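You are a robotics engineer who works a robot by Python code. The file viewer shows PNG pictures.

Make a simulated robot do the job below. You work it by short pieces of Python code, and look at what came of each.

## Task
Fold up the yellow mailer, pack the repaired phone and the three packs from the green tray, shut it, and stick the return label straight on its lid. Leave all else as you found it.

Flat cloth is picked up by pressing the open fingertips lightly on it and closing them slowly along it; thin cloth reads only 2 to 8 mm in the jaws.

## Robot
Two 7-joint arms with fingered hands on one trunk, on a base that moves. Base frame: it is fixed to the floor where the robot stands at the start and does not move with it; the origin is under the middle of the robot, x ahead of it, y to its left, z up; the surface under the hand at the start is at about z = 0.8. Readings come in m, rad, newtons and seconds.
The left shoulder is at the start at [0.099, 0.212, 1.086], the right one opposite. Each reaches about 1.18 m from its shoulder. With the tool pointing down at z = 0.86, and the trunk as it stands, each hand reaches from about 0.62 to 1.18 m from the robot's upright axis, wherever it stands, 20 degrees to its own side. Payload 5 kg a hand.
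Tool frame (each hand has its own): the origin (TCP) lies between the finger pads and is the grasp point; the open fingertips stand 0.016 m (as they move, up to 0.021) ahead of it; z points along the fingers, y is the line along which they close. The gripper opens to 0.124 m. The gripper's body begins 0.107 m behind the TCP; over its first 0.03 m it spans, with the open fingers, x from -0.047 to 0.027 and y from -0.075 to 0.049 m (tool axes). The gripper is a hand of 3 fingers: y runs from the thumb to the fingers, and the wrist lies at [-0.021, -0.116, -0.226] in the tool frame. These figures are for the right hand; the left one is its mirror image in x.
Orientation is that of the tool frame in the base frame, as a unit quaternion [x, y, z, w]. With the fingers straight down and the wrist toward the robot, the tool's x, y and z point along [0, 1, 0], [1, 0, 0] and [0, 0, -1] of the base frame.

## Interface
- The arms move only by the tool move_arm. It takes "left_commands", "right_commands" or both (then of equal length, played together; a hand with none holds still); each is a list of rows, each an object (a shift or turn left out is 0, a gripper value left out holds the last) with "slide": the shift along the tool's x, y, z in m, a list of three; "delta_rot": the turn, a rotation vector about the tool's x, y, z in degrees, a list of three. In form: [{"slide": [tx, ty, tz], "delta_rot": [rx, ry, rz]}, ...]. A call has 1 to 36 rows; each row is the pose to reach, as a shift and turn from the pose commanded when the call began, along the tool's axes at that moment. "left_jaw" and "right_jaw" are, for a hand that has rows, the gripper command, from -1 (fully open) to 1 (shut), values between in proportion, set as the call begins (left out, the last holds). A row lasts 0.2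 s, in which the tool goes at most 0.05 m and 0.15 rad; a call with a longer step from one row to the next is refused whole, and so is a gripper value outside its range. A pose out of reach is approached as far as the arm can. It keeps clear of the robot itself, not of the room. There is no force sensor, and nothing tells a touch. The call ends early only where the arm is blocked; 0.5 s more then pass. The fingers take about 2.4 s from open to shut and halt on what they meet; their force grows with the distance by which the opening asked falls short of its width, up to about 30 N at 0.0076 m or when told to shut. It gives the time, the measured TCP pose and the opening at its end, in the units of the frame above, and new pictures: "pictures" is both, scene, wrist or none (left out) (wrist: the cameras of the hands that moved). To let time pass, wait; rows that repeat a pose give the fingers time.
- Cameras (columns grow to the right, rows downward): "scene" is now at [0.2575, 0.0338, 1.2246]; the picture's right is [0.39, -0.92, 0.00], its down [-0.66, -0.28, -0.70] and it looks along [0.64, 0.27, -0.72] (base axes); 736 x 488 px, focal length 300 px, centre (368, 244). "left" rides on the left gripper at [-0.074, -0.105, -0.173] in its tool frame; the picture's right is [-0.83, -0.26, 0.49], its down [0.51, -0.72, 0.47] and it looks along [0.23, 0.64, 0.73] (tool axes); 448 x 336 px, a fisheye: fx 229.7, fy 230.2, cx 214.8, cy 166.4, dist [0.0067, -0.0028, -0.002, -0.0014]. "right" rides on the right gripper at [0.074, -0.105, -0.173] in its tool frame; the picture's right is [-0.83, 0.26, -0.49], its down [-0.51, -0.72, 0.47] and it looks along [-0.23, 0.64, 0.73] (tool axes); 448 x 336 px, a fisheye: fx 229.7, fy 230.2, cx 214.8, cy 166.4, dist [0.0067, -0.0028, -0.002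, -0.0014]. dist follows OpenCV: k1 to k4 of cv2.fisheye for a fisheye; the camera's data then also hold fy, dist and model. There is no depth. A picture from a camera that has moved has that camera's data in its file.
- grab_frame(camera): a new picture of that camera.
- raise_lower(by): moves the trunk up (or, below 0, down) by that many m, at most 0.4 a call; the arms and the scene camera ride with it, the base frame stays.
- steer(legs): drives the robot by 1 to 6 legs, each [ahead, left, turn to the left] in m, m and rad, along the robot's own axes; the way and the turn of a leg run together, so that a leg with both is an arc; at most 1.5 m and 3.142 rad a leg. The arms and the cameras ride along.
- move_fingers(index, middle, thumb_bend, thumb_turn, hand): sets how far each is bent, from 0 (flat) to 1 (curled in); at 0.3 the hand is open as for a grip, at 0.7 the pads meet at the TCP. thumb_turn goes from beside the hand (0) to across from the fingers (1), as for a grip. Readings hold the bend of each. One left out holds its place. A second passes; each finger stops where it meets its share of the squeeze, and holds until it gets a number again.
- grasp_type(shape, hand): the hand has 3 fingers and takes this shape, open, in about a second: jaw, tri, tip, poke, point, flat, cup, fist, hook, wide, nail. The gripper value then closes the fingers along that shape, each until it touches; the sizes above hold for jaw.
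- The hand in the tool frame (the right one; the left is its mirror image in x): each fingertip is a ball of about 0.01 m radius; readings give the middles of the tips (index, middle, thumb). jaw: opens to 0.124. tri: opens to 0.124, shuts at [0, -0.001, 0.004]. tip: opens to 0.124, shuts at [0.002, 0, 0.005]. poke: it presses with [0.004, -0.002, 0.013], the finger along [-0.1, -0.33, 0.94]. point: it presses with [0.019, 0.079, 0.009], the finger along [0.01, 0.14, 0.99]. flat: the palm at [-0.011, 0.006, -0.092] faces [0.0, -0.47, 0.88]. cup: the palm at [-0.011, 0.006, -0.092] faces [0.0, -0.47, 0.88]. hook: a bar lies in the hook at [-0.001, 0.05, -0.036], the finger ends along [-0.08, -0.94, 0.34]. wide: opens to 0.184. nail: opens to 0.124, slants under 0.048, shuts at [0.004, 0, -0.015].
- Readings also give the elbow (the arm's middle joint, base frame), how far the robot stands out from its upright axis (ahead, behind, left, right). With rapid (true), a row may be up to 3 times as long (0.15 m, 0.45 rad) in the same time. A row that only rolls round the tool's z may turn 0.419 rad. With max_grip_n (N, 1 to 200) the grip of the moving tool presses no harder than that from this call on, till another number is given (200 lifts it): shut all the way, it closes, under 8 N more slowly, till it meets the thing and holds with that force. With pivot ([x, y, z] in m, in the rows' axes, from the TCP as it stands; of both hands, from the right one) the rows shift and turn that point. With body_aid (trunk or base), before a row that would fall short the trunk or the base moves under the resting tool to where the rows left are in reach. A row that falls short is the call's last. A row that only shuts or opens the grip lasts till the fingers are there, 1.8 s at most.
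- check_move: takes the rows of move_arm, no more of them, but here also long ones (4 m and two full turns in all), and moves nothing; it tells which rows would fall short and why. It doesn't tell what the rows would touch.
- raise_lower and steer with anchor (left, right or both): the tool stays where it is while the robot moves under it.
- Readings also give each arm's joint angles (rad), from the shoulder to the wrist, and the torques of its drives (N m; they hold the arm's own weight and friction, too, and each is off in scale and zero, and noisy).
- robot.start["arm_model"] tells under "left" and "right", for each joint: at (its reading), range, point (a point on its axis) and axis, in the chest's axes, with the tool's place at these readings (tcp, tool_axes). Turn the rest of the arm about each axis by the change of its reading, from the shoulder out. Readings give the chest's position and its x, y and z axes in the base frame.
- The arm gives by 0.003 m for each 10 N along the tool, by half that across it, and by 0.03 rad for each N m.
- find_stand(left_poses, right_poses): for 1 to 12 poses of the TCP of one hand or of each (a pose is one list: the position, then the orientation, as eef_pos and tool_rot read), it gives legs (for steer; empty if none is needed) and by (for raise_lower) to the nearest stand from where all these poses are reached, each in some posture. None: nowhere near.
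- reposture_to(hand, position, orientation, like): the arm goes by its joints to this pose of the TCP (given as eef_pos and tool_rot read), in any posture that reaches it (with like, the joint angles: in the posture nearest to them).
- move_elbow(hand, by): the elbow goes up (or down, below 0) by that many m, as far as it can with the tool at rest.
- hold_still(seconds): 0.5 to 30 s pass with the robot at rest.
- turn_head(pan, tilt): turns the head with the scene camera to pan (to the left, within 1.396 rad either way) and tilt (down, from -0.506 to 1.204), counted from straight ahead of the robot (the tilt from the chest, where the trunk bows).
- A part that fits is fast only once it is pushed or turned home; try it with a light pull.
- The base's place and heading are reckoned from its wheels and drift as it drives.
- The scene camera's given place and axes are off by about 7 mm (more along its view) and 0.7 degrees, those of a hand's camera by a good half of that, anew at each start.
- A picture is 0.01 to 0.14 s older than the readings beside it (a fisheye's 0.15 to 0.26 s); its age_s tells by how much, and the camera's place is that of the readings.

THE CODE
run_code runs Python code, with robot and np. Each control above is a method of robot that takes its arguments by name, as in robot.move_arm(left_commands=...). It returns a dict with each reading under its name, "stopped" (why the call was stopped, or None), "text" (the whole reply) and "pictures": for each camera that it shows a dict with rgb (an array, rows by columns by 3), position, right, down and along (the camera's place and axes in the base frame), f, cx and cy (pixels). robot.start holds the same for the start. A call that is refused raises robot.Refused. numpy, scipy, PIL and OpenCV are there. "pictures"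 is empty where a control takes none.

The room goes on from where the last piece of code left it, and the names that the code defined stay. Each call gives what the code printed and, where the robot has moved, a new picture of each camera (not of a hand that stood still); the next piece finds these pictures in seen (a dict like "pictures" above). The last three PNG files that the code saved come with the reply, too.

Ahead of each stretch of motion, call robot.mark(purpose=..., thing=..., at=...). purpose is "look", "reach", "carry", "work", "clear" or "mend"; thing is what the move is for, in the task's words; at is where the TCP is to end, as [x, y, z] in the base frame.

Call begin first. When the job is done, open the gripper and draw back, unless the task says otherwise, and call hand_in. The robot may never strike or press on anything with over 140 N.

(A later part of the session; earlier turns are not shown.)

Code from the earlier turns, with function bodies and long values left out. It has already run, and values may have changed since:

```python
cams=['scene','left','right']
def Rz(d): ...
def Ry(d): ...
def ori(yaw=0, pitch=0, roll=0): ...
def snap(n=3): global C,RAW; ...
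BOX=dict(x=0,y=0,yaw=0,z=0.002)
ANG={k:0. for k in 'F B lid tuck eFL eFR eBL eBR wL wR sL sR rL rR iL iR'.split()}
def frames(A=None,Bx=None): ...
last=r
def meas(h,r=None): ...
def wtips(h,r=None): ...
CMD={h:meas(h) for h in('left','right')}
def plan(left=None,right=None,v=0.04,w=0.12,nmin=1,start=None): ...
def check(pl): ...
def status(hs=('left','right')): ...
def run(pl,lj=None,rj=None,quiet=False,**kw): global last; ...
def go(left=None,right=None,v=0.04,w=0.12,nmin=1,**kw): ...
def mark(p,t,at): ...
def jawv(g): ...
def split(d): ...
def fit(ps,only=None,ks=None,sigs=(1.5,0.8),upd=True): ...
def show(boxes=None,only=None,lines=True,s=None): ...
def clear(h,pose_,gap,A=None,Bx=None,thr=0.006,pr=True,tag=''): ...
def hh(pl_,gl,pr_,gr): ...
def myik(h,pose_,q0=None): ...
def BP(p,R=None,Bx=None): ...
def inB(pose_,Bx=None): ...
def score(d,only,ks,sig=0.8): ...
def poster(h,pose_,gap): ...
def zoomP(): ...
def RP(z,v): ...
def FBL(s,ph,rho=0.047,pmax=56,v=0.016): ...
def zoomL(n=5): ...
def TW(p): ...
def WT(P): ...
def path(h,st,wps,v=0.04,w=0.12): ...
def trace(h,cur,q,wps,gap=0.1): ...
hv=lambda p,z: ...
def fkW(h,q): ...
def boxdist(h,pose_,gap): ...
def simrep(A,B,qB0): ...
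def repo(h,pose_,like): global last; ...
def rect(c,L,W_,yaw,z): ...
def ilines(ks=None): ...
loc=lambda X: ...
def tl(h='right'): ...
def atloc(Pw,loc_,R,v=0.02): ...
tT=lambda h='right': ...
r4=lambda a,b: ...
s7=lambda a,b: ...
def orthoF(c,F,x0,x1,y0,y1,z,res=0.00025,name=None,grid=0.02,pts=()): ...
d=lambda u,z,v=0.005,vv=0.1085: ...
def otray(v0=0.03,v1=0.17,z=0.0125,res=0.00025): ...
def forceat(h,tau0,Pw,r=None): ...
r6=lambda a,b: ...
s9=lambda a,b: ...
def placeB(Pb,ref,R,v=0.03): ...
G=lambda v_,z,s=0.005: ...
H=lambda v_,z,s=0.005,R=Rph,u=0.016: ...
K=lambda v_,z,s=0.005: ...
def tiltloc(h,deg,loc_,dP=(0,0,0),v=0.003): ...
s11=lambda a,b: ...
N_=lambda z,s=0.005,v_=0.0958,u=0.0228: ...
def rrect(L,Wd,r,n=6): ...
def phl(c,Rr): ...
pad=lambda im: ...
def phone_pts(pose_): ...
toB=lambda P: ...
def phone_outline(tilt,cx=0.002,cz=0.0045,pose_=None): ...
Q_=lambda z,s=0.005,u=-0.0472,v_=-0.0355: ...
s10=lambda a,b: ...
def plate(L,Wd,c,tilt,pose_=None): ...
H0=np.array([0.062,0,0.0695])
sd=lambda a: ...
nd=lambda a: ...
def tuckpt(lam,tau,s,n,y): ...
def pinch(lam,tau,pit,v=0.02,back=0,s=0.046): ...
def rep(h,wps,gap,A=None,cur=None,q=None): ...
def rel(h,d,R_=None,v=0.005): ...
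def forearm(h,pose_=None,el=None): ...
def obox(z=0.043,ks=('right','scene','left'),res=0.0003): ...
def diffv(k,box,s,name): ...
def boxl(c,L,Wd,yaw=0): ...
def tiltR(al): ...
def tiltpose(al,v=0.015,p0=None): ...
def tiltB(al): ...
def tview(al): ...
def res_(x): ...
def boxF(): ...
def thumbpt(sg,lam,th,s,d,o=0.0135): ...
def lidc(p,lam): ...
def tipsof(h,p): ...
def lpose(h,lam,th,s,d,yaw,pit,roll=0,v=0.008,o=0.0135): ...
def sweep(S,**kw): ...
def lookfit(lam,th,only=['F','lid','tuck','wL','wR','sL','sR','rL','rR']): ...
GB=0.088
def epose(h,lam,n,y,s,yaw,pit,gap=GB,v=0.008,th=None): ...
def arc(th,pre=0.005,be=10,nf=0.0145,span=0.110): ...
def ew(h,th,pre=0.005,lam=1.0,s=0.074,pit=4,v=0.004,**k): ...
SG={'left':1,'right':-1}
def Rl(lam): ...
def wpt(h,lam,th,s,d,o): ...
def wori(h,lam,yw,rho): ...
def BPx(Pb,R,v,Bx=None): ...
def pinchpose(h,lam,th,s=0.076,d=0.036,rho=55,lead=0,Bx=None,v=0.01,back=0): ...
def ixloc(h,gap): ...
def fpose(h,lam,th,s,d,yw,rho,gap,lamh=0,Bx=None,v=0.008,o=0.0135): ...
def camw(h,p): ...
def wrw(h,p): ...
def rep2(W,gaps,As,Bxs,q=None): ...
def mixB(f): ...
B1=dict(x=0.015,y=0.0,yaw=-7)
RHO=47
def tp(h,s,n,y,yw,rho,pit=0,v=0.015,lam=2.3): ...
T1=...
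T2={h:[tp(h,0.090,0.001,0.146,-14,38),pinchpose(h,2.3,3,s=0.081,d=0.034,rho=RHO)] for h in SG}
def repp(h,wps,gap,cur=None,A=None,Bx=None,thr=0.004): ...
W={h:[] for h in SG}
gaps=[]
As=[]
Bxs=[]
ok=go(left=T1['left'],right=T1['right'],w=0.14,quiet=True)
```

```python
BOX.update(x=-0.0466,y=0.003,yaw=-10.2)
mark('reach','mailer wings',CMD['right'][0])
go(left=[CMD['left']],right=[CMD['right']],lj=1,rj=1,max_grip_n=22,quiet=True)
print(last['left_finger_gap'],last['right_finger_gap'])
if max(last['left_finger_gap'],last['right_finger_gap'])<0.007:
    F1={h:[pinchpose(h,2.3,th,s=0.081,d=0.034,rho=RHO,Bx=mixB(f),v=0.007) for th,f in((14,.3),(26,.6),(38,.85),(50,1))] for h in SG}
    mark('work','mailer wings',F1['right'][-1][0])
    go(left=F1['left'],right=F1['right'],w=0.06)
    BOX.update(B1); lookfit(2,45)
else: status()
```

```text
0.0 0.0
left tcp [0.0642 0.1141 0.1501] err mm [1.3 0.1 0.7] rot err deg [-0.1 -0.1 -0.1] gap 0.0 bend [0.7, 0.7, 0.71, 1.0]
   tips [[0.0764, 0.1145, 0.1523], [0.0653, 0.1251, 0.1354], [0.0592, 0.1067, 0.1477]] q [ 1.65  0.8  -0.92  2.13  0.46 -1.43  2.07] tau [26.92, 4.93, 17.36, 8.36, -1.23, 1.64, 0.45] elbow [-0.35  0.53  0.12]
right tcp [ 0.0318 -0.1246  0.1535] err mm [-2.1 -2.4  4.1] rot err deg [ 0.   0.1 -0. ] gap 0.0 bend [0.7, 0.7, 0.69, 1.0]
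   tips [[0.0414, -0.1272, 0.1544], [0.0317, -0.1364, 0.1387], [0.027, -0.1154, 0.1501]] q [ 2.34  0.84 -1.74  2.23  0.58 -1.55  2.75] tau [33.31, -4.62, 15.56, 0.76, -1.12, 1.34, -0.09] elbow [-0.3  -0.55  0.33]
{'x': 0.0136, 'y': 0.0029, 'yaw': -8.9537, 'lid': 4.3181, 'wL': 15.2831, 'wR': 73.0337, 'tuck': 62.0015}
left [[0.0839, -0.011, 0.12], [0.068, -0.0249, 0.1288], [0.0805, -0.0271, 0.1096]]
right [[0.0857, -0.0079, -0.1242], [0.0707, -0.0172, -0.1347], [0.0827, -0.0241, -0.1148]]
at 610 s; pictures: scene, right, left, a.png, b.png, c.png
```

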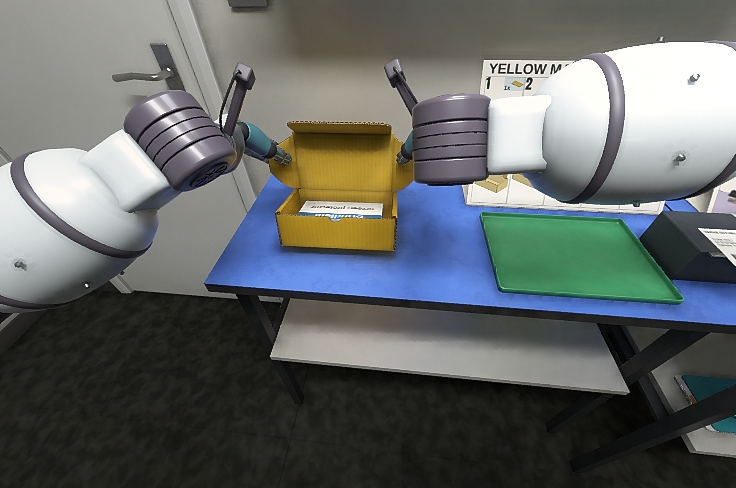

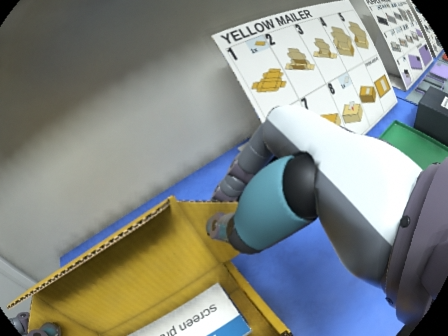

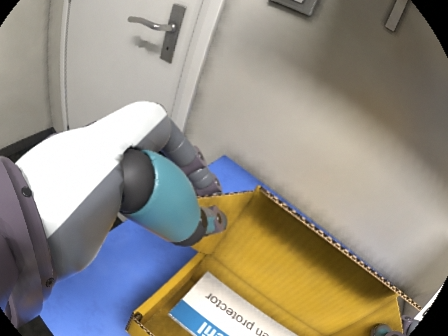

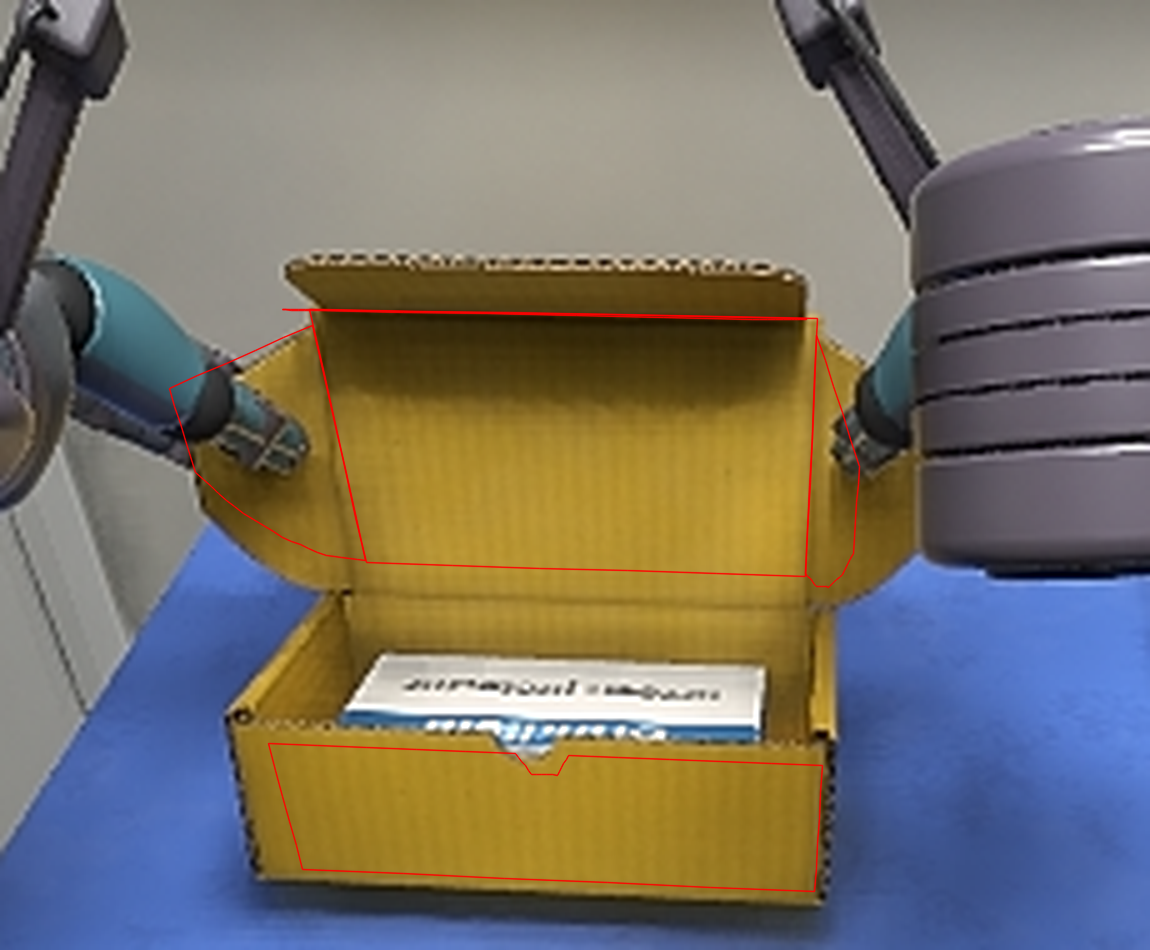

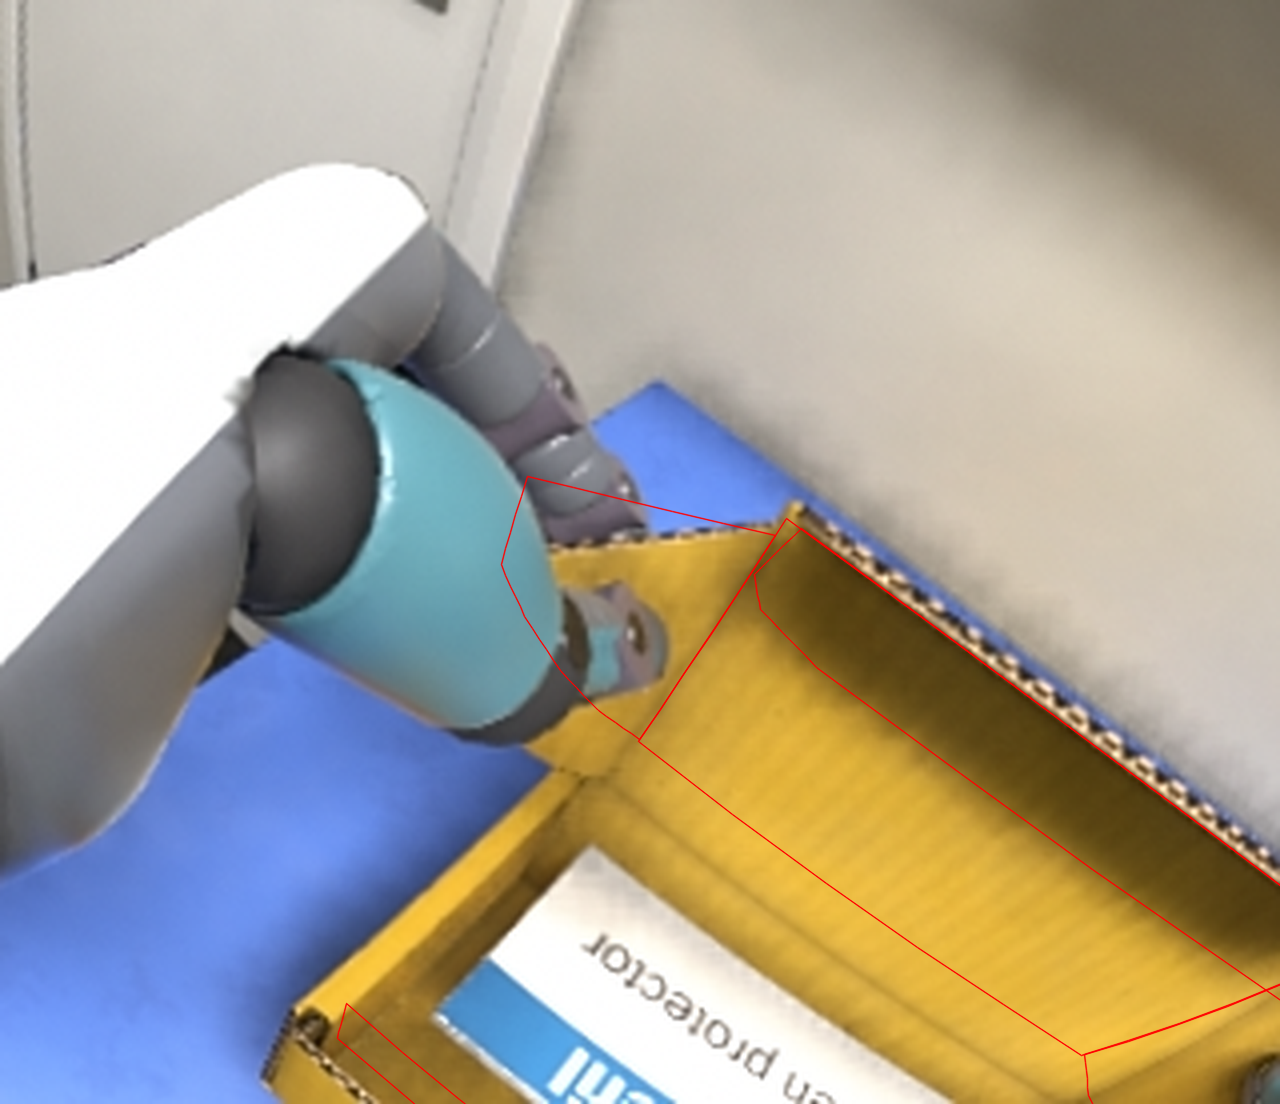

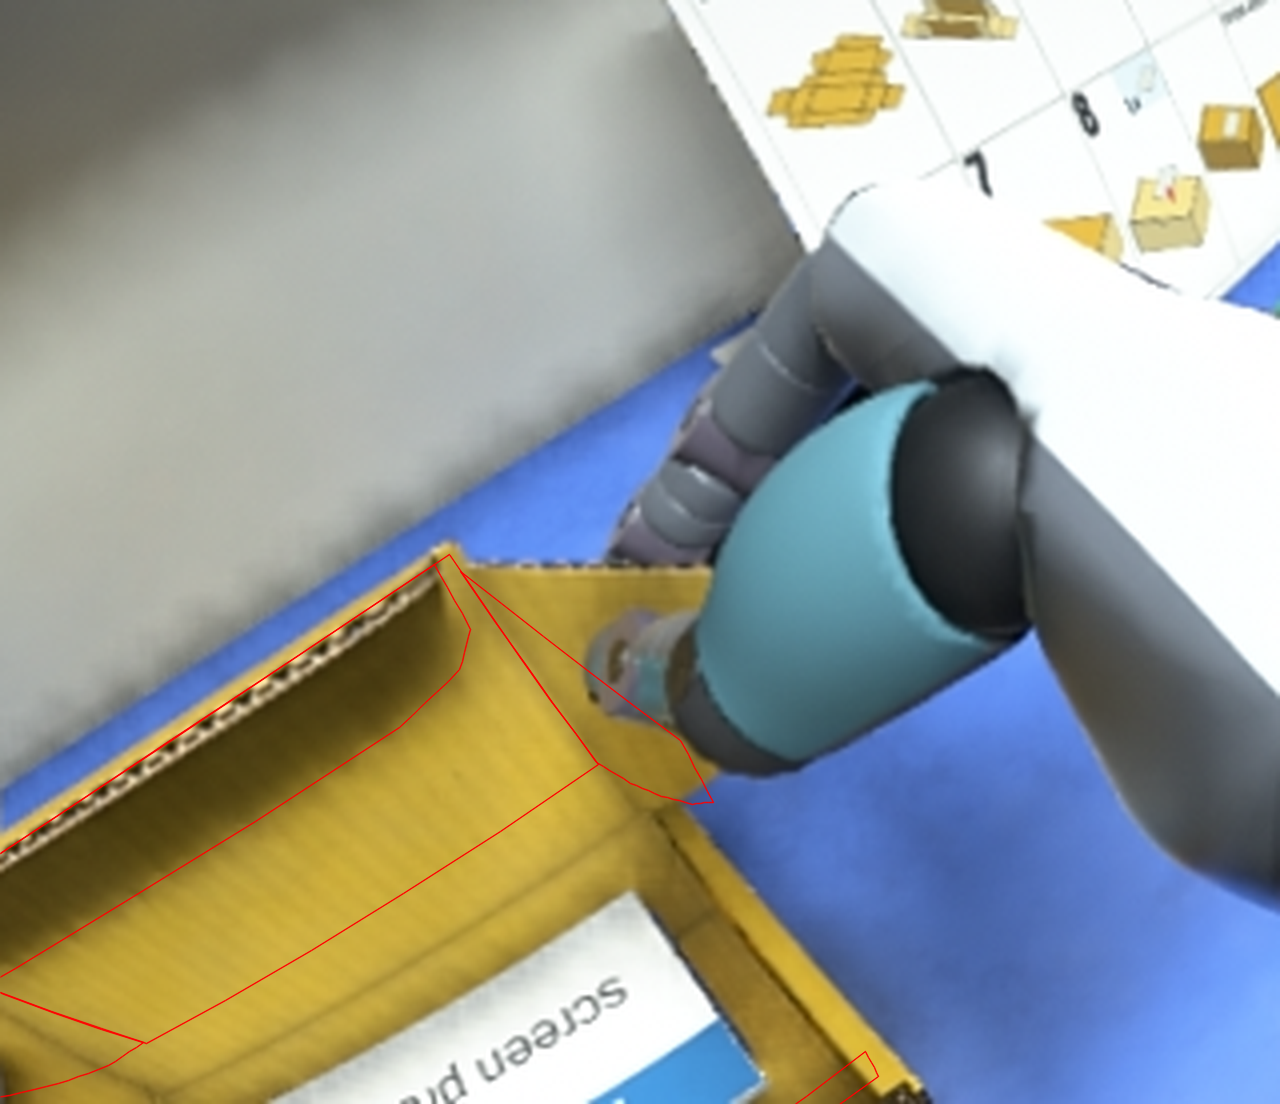

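```python
best=[]
for p0,l0 in((10,-1),(14,-1),(12,-4)):
    BOX.update(x=-0.005,y=0.003,yaw=-8.5,pitch=p0,z=0.003+0.062*np.sin(np.radians(p0)),roll=0); ANG.update(lid=l0,tuck=63,wL=40,wR=40)
    d=fit(['x','y','z','yaw','pitch','lid'],['F','lid','tuck','sL','sR','rL','rR'],None,sigs=(4,2,1))
    best.append((score({},['F','lid','tuck','sL','sR','rL','rR'],cams,0.8),d)); print(best[-1])
best.sort(key=lambda r:-r[0]); A_,B_=split(best[0][1]); ANG.update(A_); BOX.update(B_)
for w in('wL','wR'):
    print(w,[(t,round(float(score({w:t},[w],cams,1.0)),1)) for t in range(20,62,4)])
print(fit(['wL','wR'],['wL','wR'],None,sigs=(2,1)))
show(boxes={'scene':(230,90,460,280),'left':(100,130,448,336),'right':(0,130,348,336)},only=['lid','tuck','F','wL','wR','sL','sR'])
```

```text
(np.float64(759.5867578936977), {'x': -0.0169, 'y': 0.0082, 'z': 0.0154, 'yaw': -9.4578, 'pitch': 12.4064, 'lid': 3.4358})
(np.float64(739.9642291941997), {'x': -0.0224, 'y': 0.0088, 'z': 0.0202, 'yaw': -9.5046, 'pitch': 15.4372, 'lid': 5.7985})
(np.float64(760.4896793487326), {'x': -0.0198, 'y': 0.0083, 'z': 0.0178, 'yaw': -9.5541, 'pitch': 12.7045, 'lid': 3.772})
wL [(20, 46.0), (24, 48.1), (28, 50.6), (32, 52.6), (36, 54.4), (40, 57.5), (44, 60.6), (48, 59.7), (52, 53.5), (56, 47.6), (60, 44.6)]
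wR [(20, 50.5), (24, 52.9), (28, 53.7), (32, 55.9), (36, 55.8), (40, 55.4), (44, 54.1), (48, 52.9), (52, 51.1), (56, 44.8), (60, 43.4)]
{'wL': 46.1539, 'wR': 33.665}
at 610 s; pictures: a.png, b.png, c.png
```

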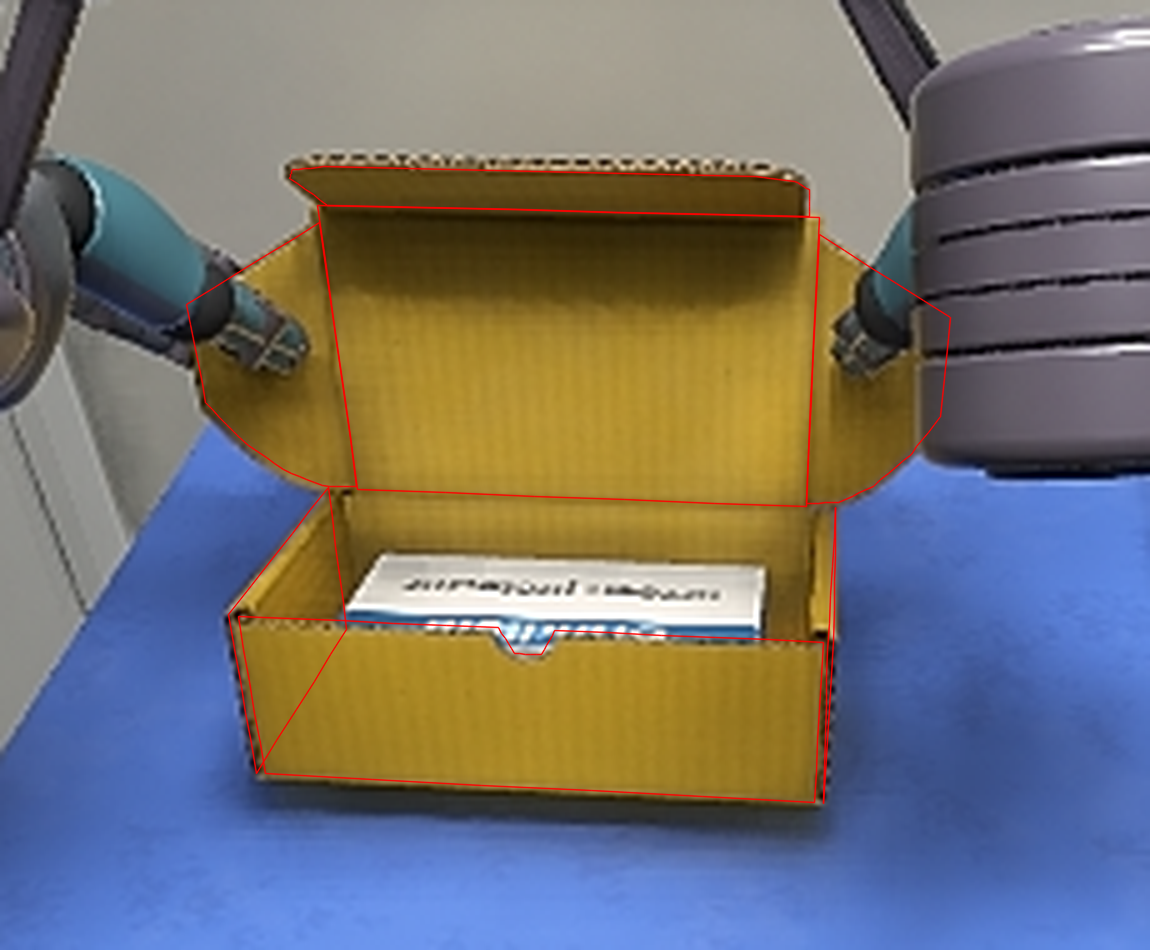

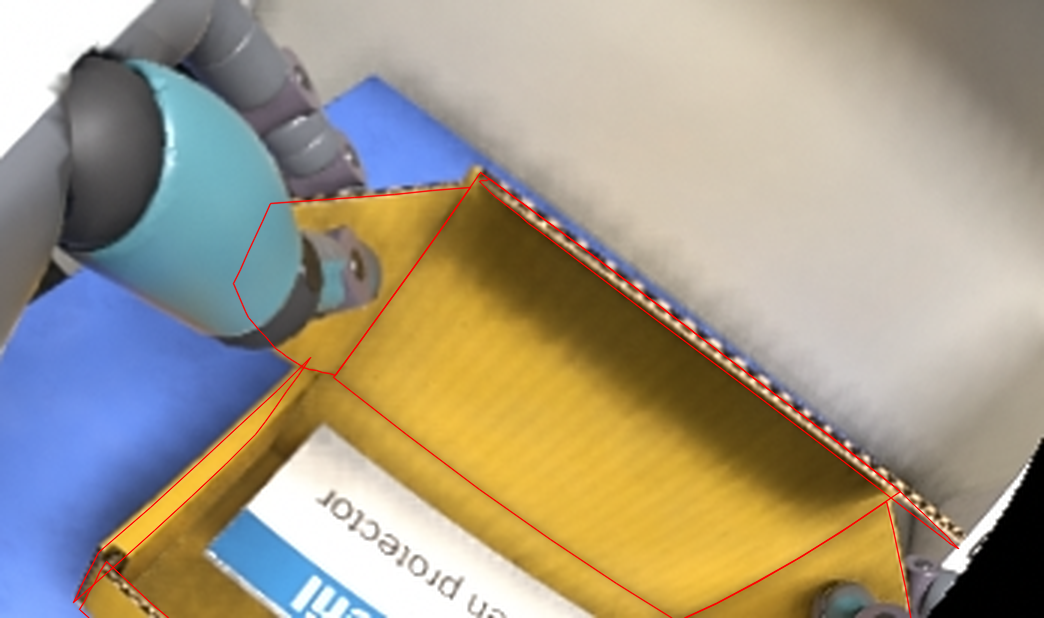

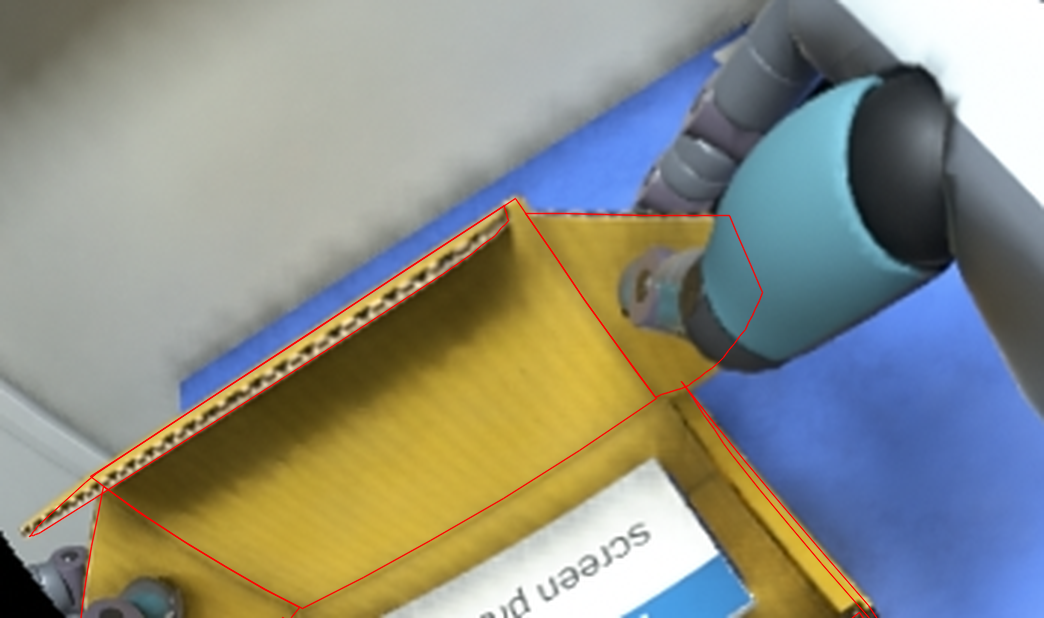

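```python
T=frames()
for h,w in(('left','wL'),('right','wR')):
    q=(wtips(h)-T[w][:3,3])@T[w][:3,:3]; print(h,[(round(p[0]-0.128,4),round(abs(p[1])-0.096,4),round(p[2],4)) for p in q])
    q=(meas(h)[0]-T[w][:3,3])@T[w][:3,:3]; print('  tcp',round(q[0]-0.128,4),round(abs(q[1])-0.096,4),round(q[2],4))
BT=dict(BOX); AT=dict(ANG)
B2=dict(x=0.012,y=0.004,yaw=-8.5,z=0.003,pitch=0,roll=0)
def pp(h,lam,th,yw,lamh,s=0.081,d=0.034,rho=RHO,Bx=None,v=0.007,dz=0,pre=0):
    R=wori(h,lamh,yw,rho); pc=np.array([0,0,0.0045])
    return BPx(wpt(h,lam,th,s-0.003,d-0.0033,0.0015)-R@pc+[0,-SG[h]*pre,dz],R,v,Bx)
W={h:[] for h in SG}; gaps=[];As=[];Bxs=[]
for lam,th,yw,lh in((2,50,50,2),(2,75,64,12),(2,100,66,12),(20,100,66,16),(35,100,64,20),(48,100,62,24)):
    for h in SG: W[h].append(pp(h,lam,th,yw,lh,Bx=B2))
    gaps.append(0.003); As.append(dict(lid=lam,wL=th,wR=th)); Bxs.append(B2)
rep2(W,gaps,As,Bxs)
for h in SG: print(CMD[h][0],W[h][0][0],W[h][1][0])
```

```text
left [(np.float64(0.0825), np.float64(0.0255), np.float64(-0.0097)), (np.float64(0.0638), np.float64(0.0385), np.float64(-0.0092)), (np.float64(0.0754), np.float64(0.0288), np.float64(0.0081))]
  tcp 0.0784 0.0321 -0.0001
right [(np.float64(0.0855), np.float64(0.0265), np.float64(-0.0098)), (np.float64(0.0686), np.float64(0.0383), np.float64(-0.0113)), (np.float64(0.0786), np.float64(0.0272), np.float64(0.0079))]
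  tcp 0.083 0.031 -0.0013
-- 0 {'lid': 2, 'wL': 50, 'wR': 50} hh ('cam', 'cam', 0.137) wrists 0.291 cams 0.175
   l [ 1.64  0.81 -0.91  2.13  0.48 -1.4   2.05] 0.0 [-0.35  0.53  0.12] fa 0.249 po 0.393 ['th3-wL(in) 0']
   r [ 2.33  0.82 -1.74  2.23  0.58 -1.59  2.78] 0.0 [-0.29 -0.54  0.33] fa 0.281 po 0.15 ['th3-wR(in) 0']
-- 1 {'lid': 2, 'wL': 75, 'wR': 75} hh ('cam', 'cam', 0.05) wrists 0.163 cams 0.092
   l [ 1.58  0.72 -0.97  2.2   0.11 -1.59  2.3 ] 0.0001 [-0.34  0.5   0.08] fa 0.219 po 0.382 ['ix3-wL(out) -1']
   r [ 2.2   0.67 -1.68  2.21  0.38 -1.95  2.97] 0.0001 [-0.25 -0.48  0.28] fa 0.243 po 0.173 ['ix3-wR(out) -1']
-- 2 {'lid': 2, 'wL': 100, 'wR': 100} hh ('cam', 'cam', 0.015) wrists 0.121 cams 0.057
   l [ 1.59  0.68 -0.99  2.2   0.08 -1.66  2.32] 0.0 [-0.33  0.48  0.08] fa 0.216 po 0.369 ['ix3-wL(out) -4']
   r [ 2.17  0.64 -1.65  2.19  0.38 -1.98  2.97] 0.0062 [-0.24 -0.47  0.27] fa 0.243 po 0.183 ['ix3-wR(out) -4']
-- 3 {'lid': 20, 'wL': 100, 'wR': 100} hh ('cam', 'cam', 0.015) wrists 0.121 cams 0.057
   l [ 1.53  0.71 -1.01  2.26 -0.03 -1.63  2.38] 0.0001 [-0.35  0.5   0.07] fa 0.212 po 0.373 ['ix3-wL(out) -4']
   r [ 2.11  0.66 -1.66  2.24  0.24 -1.98  2.97] 0.0203 [-0.25 -0.48  0.25] fa 0.218 po 0.192 ['ix3-wR(out) -4']
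-- 4 {'lid': 35, 'wL': 100, 'wR': 100} hh ('cam', 'cam', 0.024) wrists 0.136 cams 0.065
   l [ 1.47  0.76 -1.05  2.29 -0.14 -1.55  2.43] 0.0001 [-0.37  0.51  0.06] fa 0.196 po 0.375 ['ix3-wL(out) -5']
   r [ 2.05  0.68 -1.69  2.28  0.08 -1.98  2.97] 0.0214 [-0.25 -0.49  0.22] fa 0.193 po 0.194 ['ix3-wR(out) -5']
-- 5 {'lid': 48, 'wL': 100, 'wR': 100} hh ('cam', 'cam', 0.033) wrists 0.151 cams 0.073
   l [ 1.42  0.8  -1.08  2.3  -0.26 -1.46  2.48] 0.0001 [-0.39  0.53  0.05] fa 0.173 po 0.374 ['th1-tuck(in) 0', 'ix3-wL(out) -5', 'md3-rL(out) 4']
   r [ 1.53  0.6  -1.25  2.28 -0.41 -1.98  2.54] 0.0001 [-0.31 -0.46  0.04] fa 0.066 po 0.191 ['th1-tuck(in) 0', 'ix3-wR(out) -5', 'md3-rR(out) 4']
[0.0629 0.114  0.1494] [0.0633 0.1166 0.1496] [0.054  0.1057 0.1488]
[ 0.0339 -0.1222  0.1494] [ 0.0281 -0.1187  0.1496] [ 0.0224 -0.1056  0.1488]
at 610 s; pictures: none, as the robot has not moved
```

```python
F2={h:[pp(h,2,56,52,8,Bx=B2,dz=0.003,pre=0.001,v=0.003),pp(h,2,73,56,12,Bx=B2,dz=0.0,pre=0.002,v=0.003)] for h in SG}
pl=plan(F2['left'],F2['right'],w=0.035); print(len(pl['left'])); check(pl)
mark('work','mailer wings',F2['right'][-1][0])
run(pl)
def lookfit2(lam,thL,thR,Bx=None,pitches=(0,5),only=['F','lid','tuck','sL','sR','rL','rR'],rng=30,sh=True):
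    snap(3); best=[]; B0={**BOX,**(Bx or {})}; tk=ANG['tuck']
    for p0 in pitches:
      for dx in(0,-0.012):
        BOX.update(B0); BOX.update(pitch=p0,z=0.003+0.062*abs(np.sin(np.radians(p0)))); BOX['x']+=dx; ANG.update(lid=lam,wL=thL,wR=thR,tuck=tk)
        d=fit(['x','y','z','yaw','pitch','lid'],only,None,sigs=(4,2,1)); best.append((round(float(score({},only,cams,0.8)),1),d))
    best.sort(key=lambda r:-r[0]); print(best[:2]); A_,B_=split(best[0][1]); ANG.update(A_); BOX.update(B_)
    for w,t0 in(('wL',thL),('wR',thR)):
        r=[(t,round(float(score({w:t},[w],cams,1.0)),1)) for t in range(int(t0)-rng,int(t0)+rng+1,4)]; print(w,r); ANG[w]=max(r,key=lambda x:x[1])[0]
    print(fit(['wL','wR'],['wL','wR'],None,sigs=(1.5,1)))
    T=frames()
    for h,w in(('left','wL'),('right','wR')):
        q=(wtips(h)-T[w][:3,3])@T[w][:3,:3]; print(h,np.c_[q[:,0]-0.128,abs(q[:,1])-0.096,q[:,2]].round(4).tolist())
    if sh: show(boxes={'scene':(230,90,460,280),'left':(100,100,448,336),'right':(0,100,348,336)},only=['lid','tuck','F','wL','wR','sL','sR'])
lookfit2(2,70,70,B2)
```

```text
8
every row is in reach
left fingertips at the last pose, as now bent (base frame): [[0.667, 0.654, 0.953], [0.655, 0.659, 0.934], [0.656, 0.639, 0.946]]
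right fingertips at the last pose, as now bent (base frame): [[0.719, 0.444, 0.951], [0.715, 0.433, 0.935], [0.704, 0.451, 0.945]]
left tcp [0.0564 0.1092 0.1509] err mm [1.9 4.1 2. ] rot err deg [-0.3  0.3  1.2] gap 0.0 bend [0.68, 0.71, 0.7, 1.0]
   tips [[0.0697, 0.1114, 0.1568], [0.0571, 0.1183, 0.1354], [0.0533, 0.1006, 0.1502]] q [ 1.57  0.78 -0.94  2.2   0.18 -1.44  2.22] tau [26.38, -0.84, 15.19, 15.74, -0.32, 3.65, 0.02] elbow [-0.36  0.52  0.09]
right tcp [ 0.0215 -0.1076  0.1522] err mm [-1.5 -2.6  3.3] rot err deg [ 0.   0.2 -0.4] gap 0.0 bend [0.69, 0.71, 0.7, 1.0]
   tips [[0.0329, -0.111, 0.1559], [0.0208, -0.1178, 0.1386], [0.0205, -0.0976, 0.1496]] q [ 2.22  0.74 -1.7   2.26  0.35 -1.81  2.88] tau [33.79, -5.88, 15.93, 1.89, -1.58, 2.79, -0.28] elbow [-0.27 -0.51  0.29]
[(685.5, {'x': 0.007, 'y': 0.0143, 'z': 0.0048, 'yaw': -10.7286, 'pitch': 0.7426, 'lid': 0.5717}), (684.0, {'x': 0.0077, 'y': 0.0145, 'z': 0.0037, 'yaw': -10.6688, 'pitch': 2.2478, 'lid': 1.9886})]
wL [(40, 43.0), (44, 43.3), (48, 43.6), (52, 45.8), (56, 46.4), (60, 48.7), (64, 51.5), (68, 53.8), (72, 58.6), (76, 63.8), (80, 64.1), (84, 60.2), (88, 58.2), (92, 45.9), (96, 45.9), (100, 42.0)]
wR [(40, 41.4), (44, 42.9), (48, 43.8), (52, 46.8), (56, 46.4), (60, 46.7), (64, 43.6), (68, 39.5), (72, 38.4), (76, 34.8), (80, 37.0), (84, 36.1), (88, 33.2), (92, 36.2), (96, 34.3), (100, 30.0)]
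{'wL': 78.0407, 'wR': 52.7277}
left [[0.0861, 0.0222, -0.0066], [0.0646, 0.0363, -0.0082], [0.0793, 0.0332, 0.0097]]
right [[0.0852, 0.0256, -0.0086], [0.0678, 0.0392, -0.0094], [0.0788, 0.0306, 0.0089]]
at 612 s; pictures: scene, right, left, a.png, b.png, c.png
```

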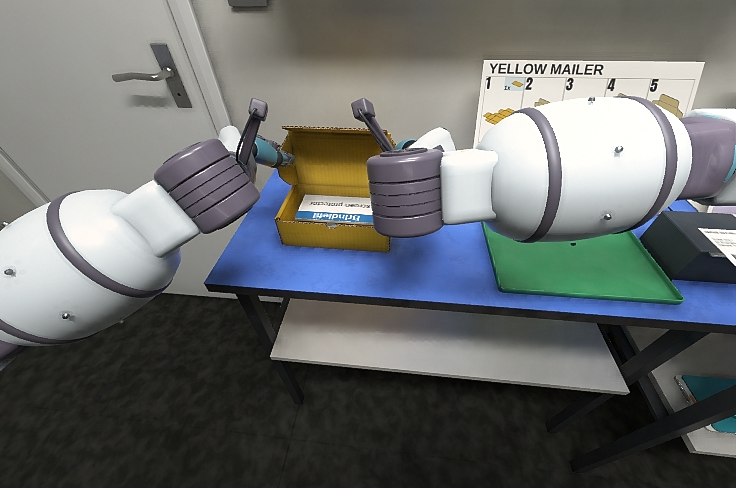

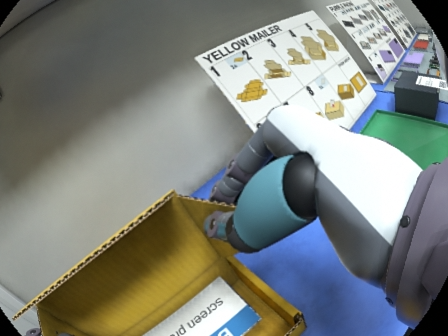

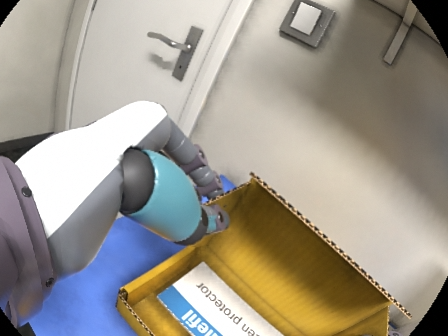

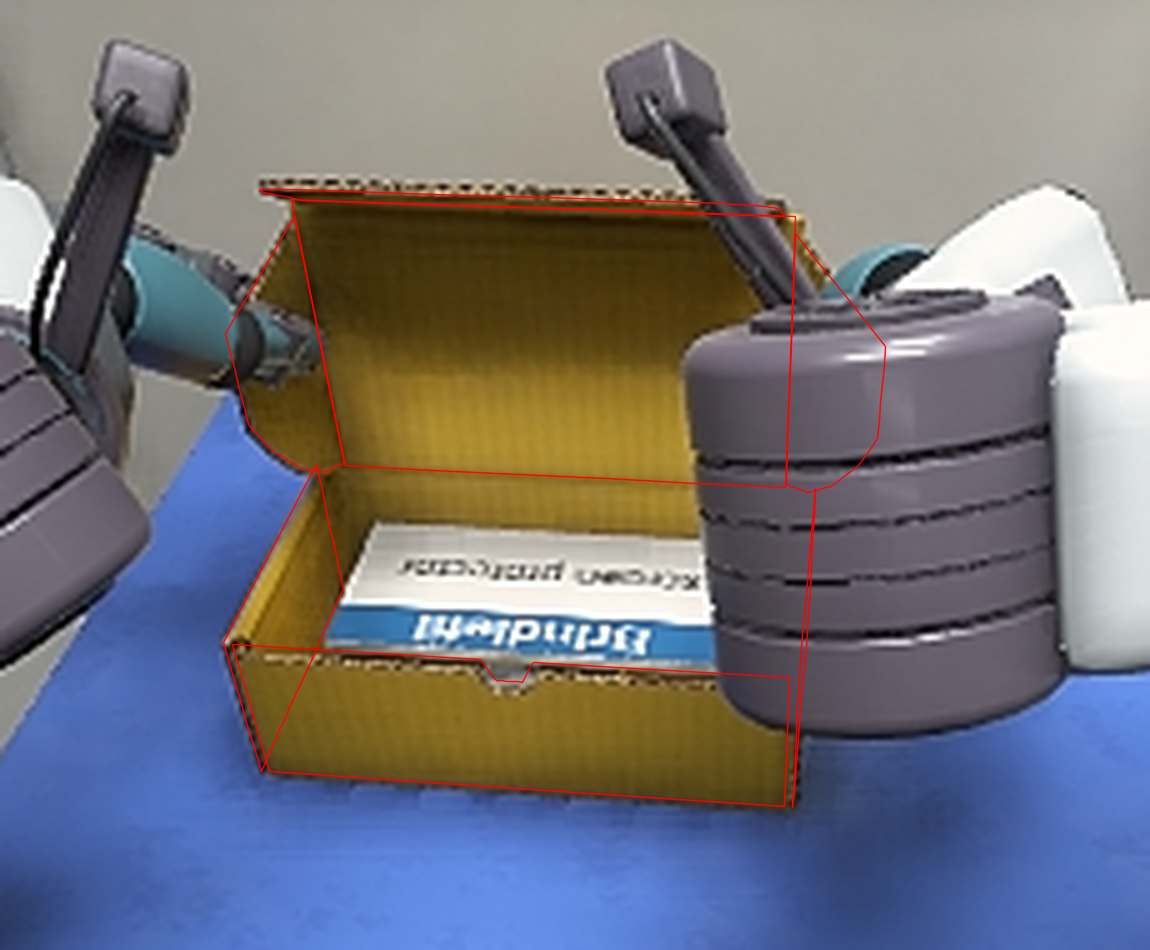

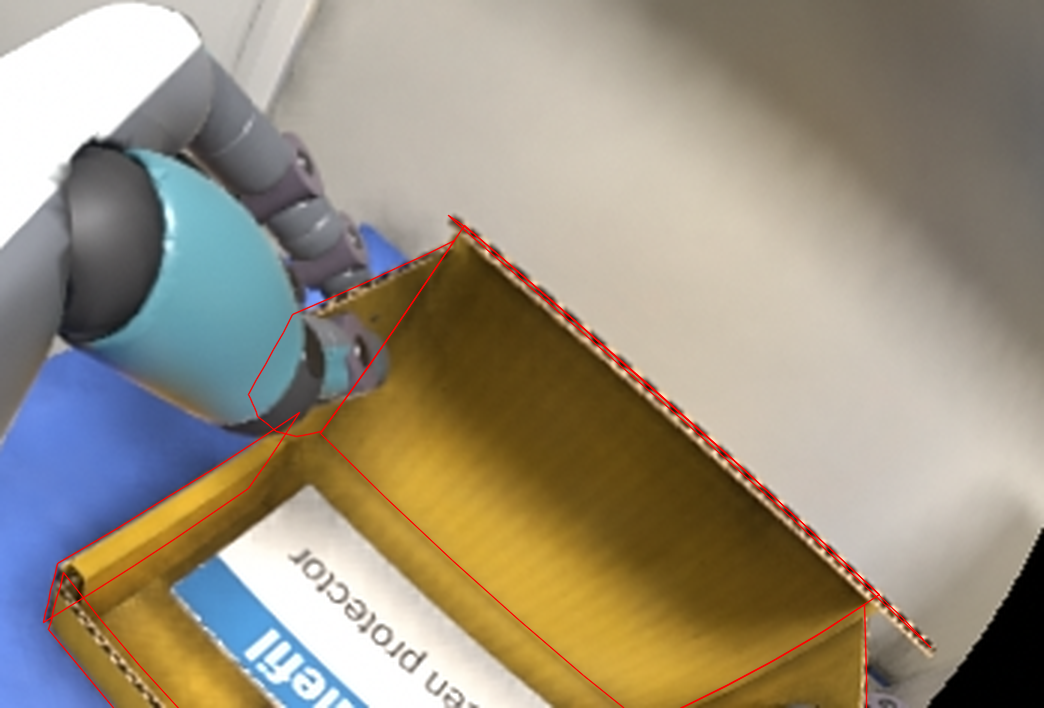

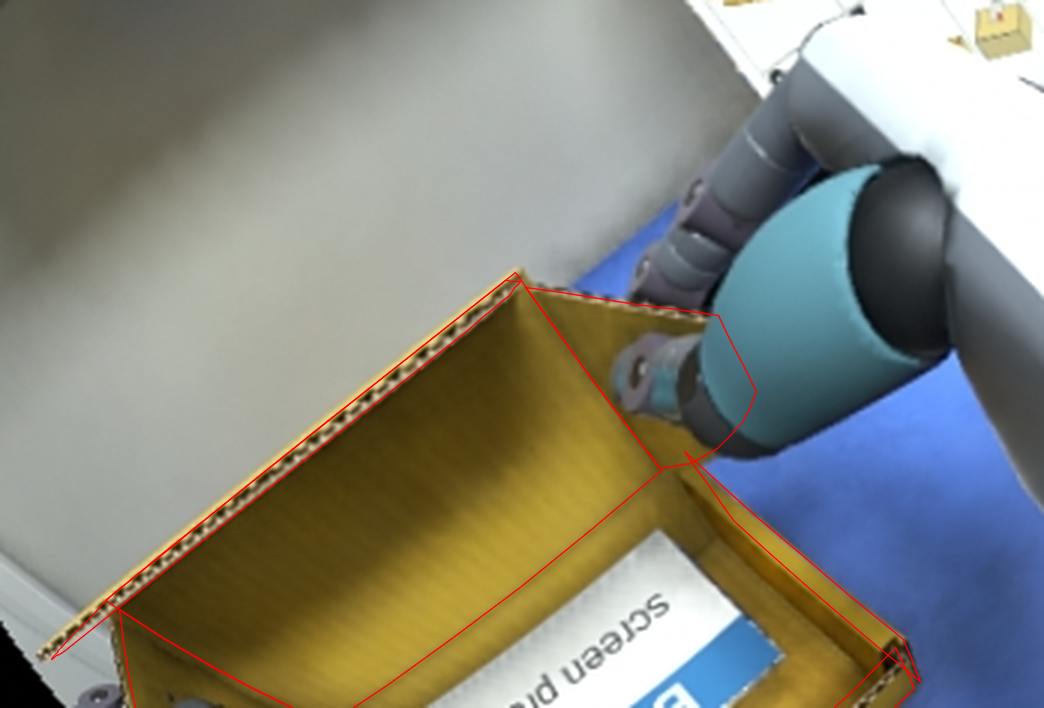

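```python
BOX.update(pitch=0,z=0.003,x=0.0085)
def relB(h,d,v=0.003,R=None):
    P,R0=CMD[h]; return (P+Rz(BOX['yaw'])@np.array(d,float),R0 if R is None else R,v)
wp=[relB('right',[-0.0025,0.005,0.0],0.0025),relB('right',[-0.004,0.012,0.0],0.0025)]
mark('work','mailer wings',wp[-1][0])
go(right=wp)
status(['left'])
lookfit2(1,86,72,pitches=(0,))
```

```text
right tcp [ 0.0203 -0.0972  0.152 ] err mm [-1.1 -4.6  3.1] rot err deg [ 0.2  0.2 -0.9] gap 0.0 bend [0.67, 0.72, 0.7, 1.0]
   tips [[0.0319, -0.1016, 0.1543], [0.0178, -0.1056, 0.1387], [0.0191, -0.0853, 0.1504]] q [ 2.21  0.71 -1.69  2.25  0.35 -1.84  2.89] tau [34.5, -9.03, 15.68, 2.9, -1.51, 3.74, -0.48] elbow [-0.26 -0.5   0.28]
left tcp [0.0559 0.1094 0.1493] err mm [1.4 4.3 0.4] rot err deg [-0.3  0.3  1.4] gap 0.0 bend [0.68, 0.71, 0.71, 1.0]
   tips [[0.0703, 0.113, 0.1551], [0.0566, 0.1185, 0.1338], [0.0529, 0.1008, 0.1486]] q [ 1.57  0.78 -0.94  2.2   0.18 -1.45  2.22] tau [26.58, -2.9, 15.86, 17.55, -0.42, 4.21, 0.09] elbow [-0.36  0.52  0.09]
[(700.9, {'x': 0.0098, 'y': 0.0124, 'z': 0.0047, 'yaw': -10.1575, 'pitch': 0.3164, 'lid': 0.3621}), (651.9, {'x': 0.0062, 'y': 0.0133, 'z': 0.0034, 'yaw': -9.3482, 'pitch': 3.6387, 'lid': 2.8144})]
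wL [(56, 46.1), (60, 49.2), (64, 52.9), (68, 55.6), (72, 59.8), (76, 62.8), (80, 60.5), (84, 54.1), (88, 52.3), (92, 42.9), (96, 41.8), (100, 40.5), (104, 41.0), (108, 38.7), (112, 41.1), (116, 35.5)]
wR [(42, 46.6), (46, 45.5), (50, 46.1), (54, 46.7), (58, 46.9), (62, 50.3), (66, 50.9), (70, 51.2), (74, 53.3), (78, 55.8), (82, 59.0), (86, 46.8), (90, 43.6), (94, 41.6), (98, 45.1), (102, 49.5)]
{'wL': 76.7156, 'wR': 80.9438}
left [[0.0841, 0.0239, -0.0084], [0.0627, 0.0384, -0.0081], [0.0775, 0.035, 0.0097]]
right [[0.0833, 0.0229, -0.0088], [0.0676, 0.0368, -0.0132], [0.0793, 0.036, 0.0072]]
at 614 s; pictures: scene, right, a.png, b.png, c.png
```

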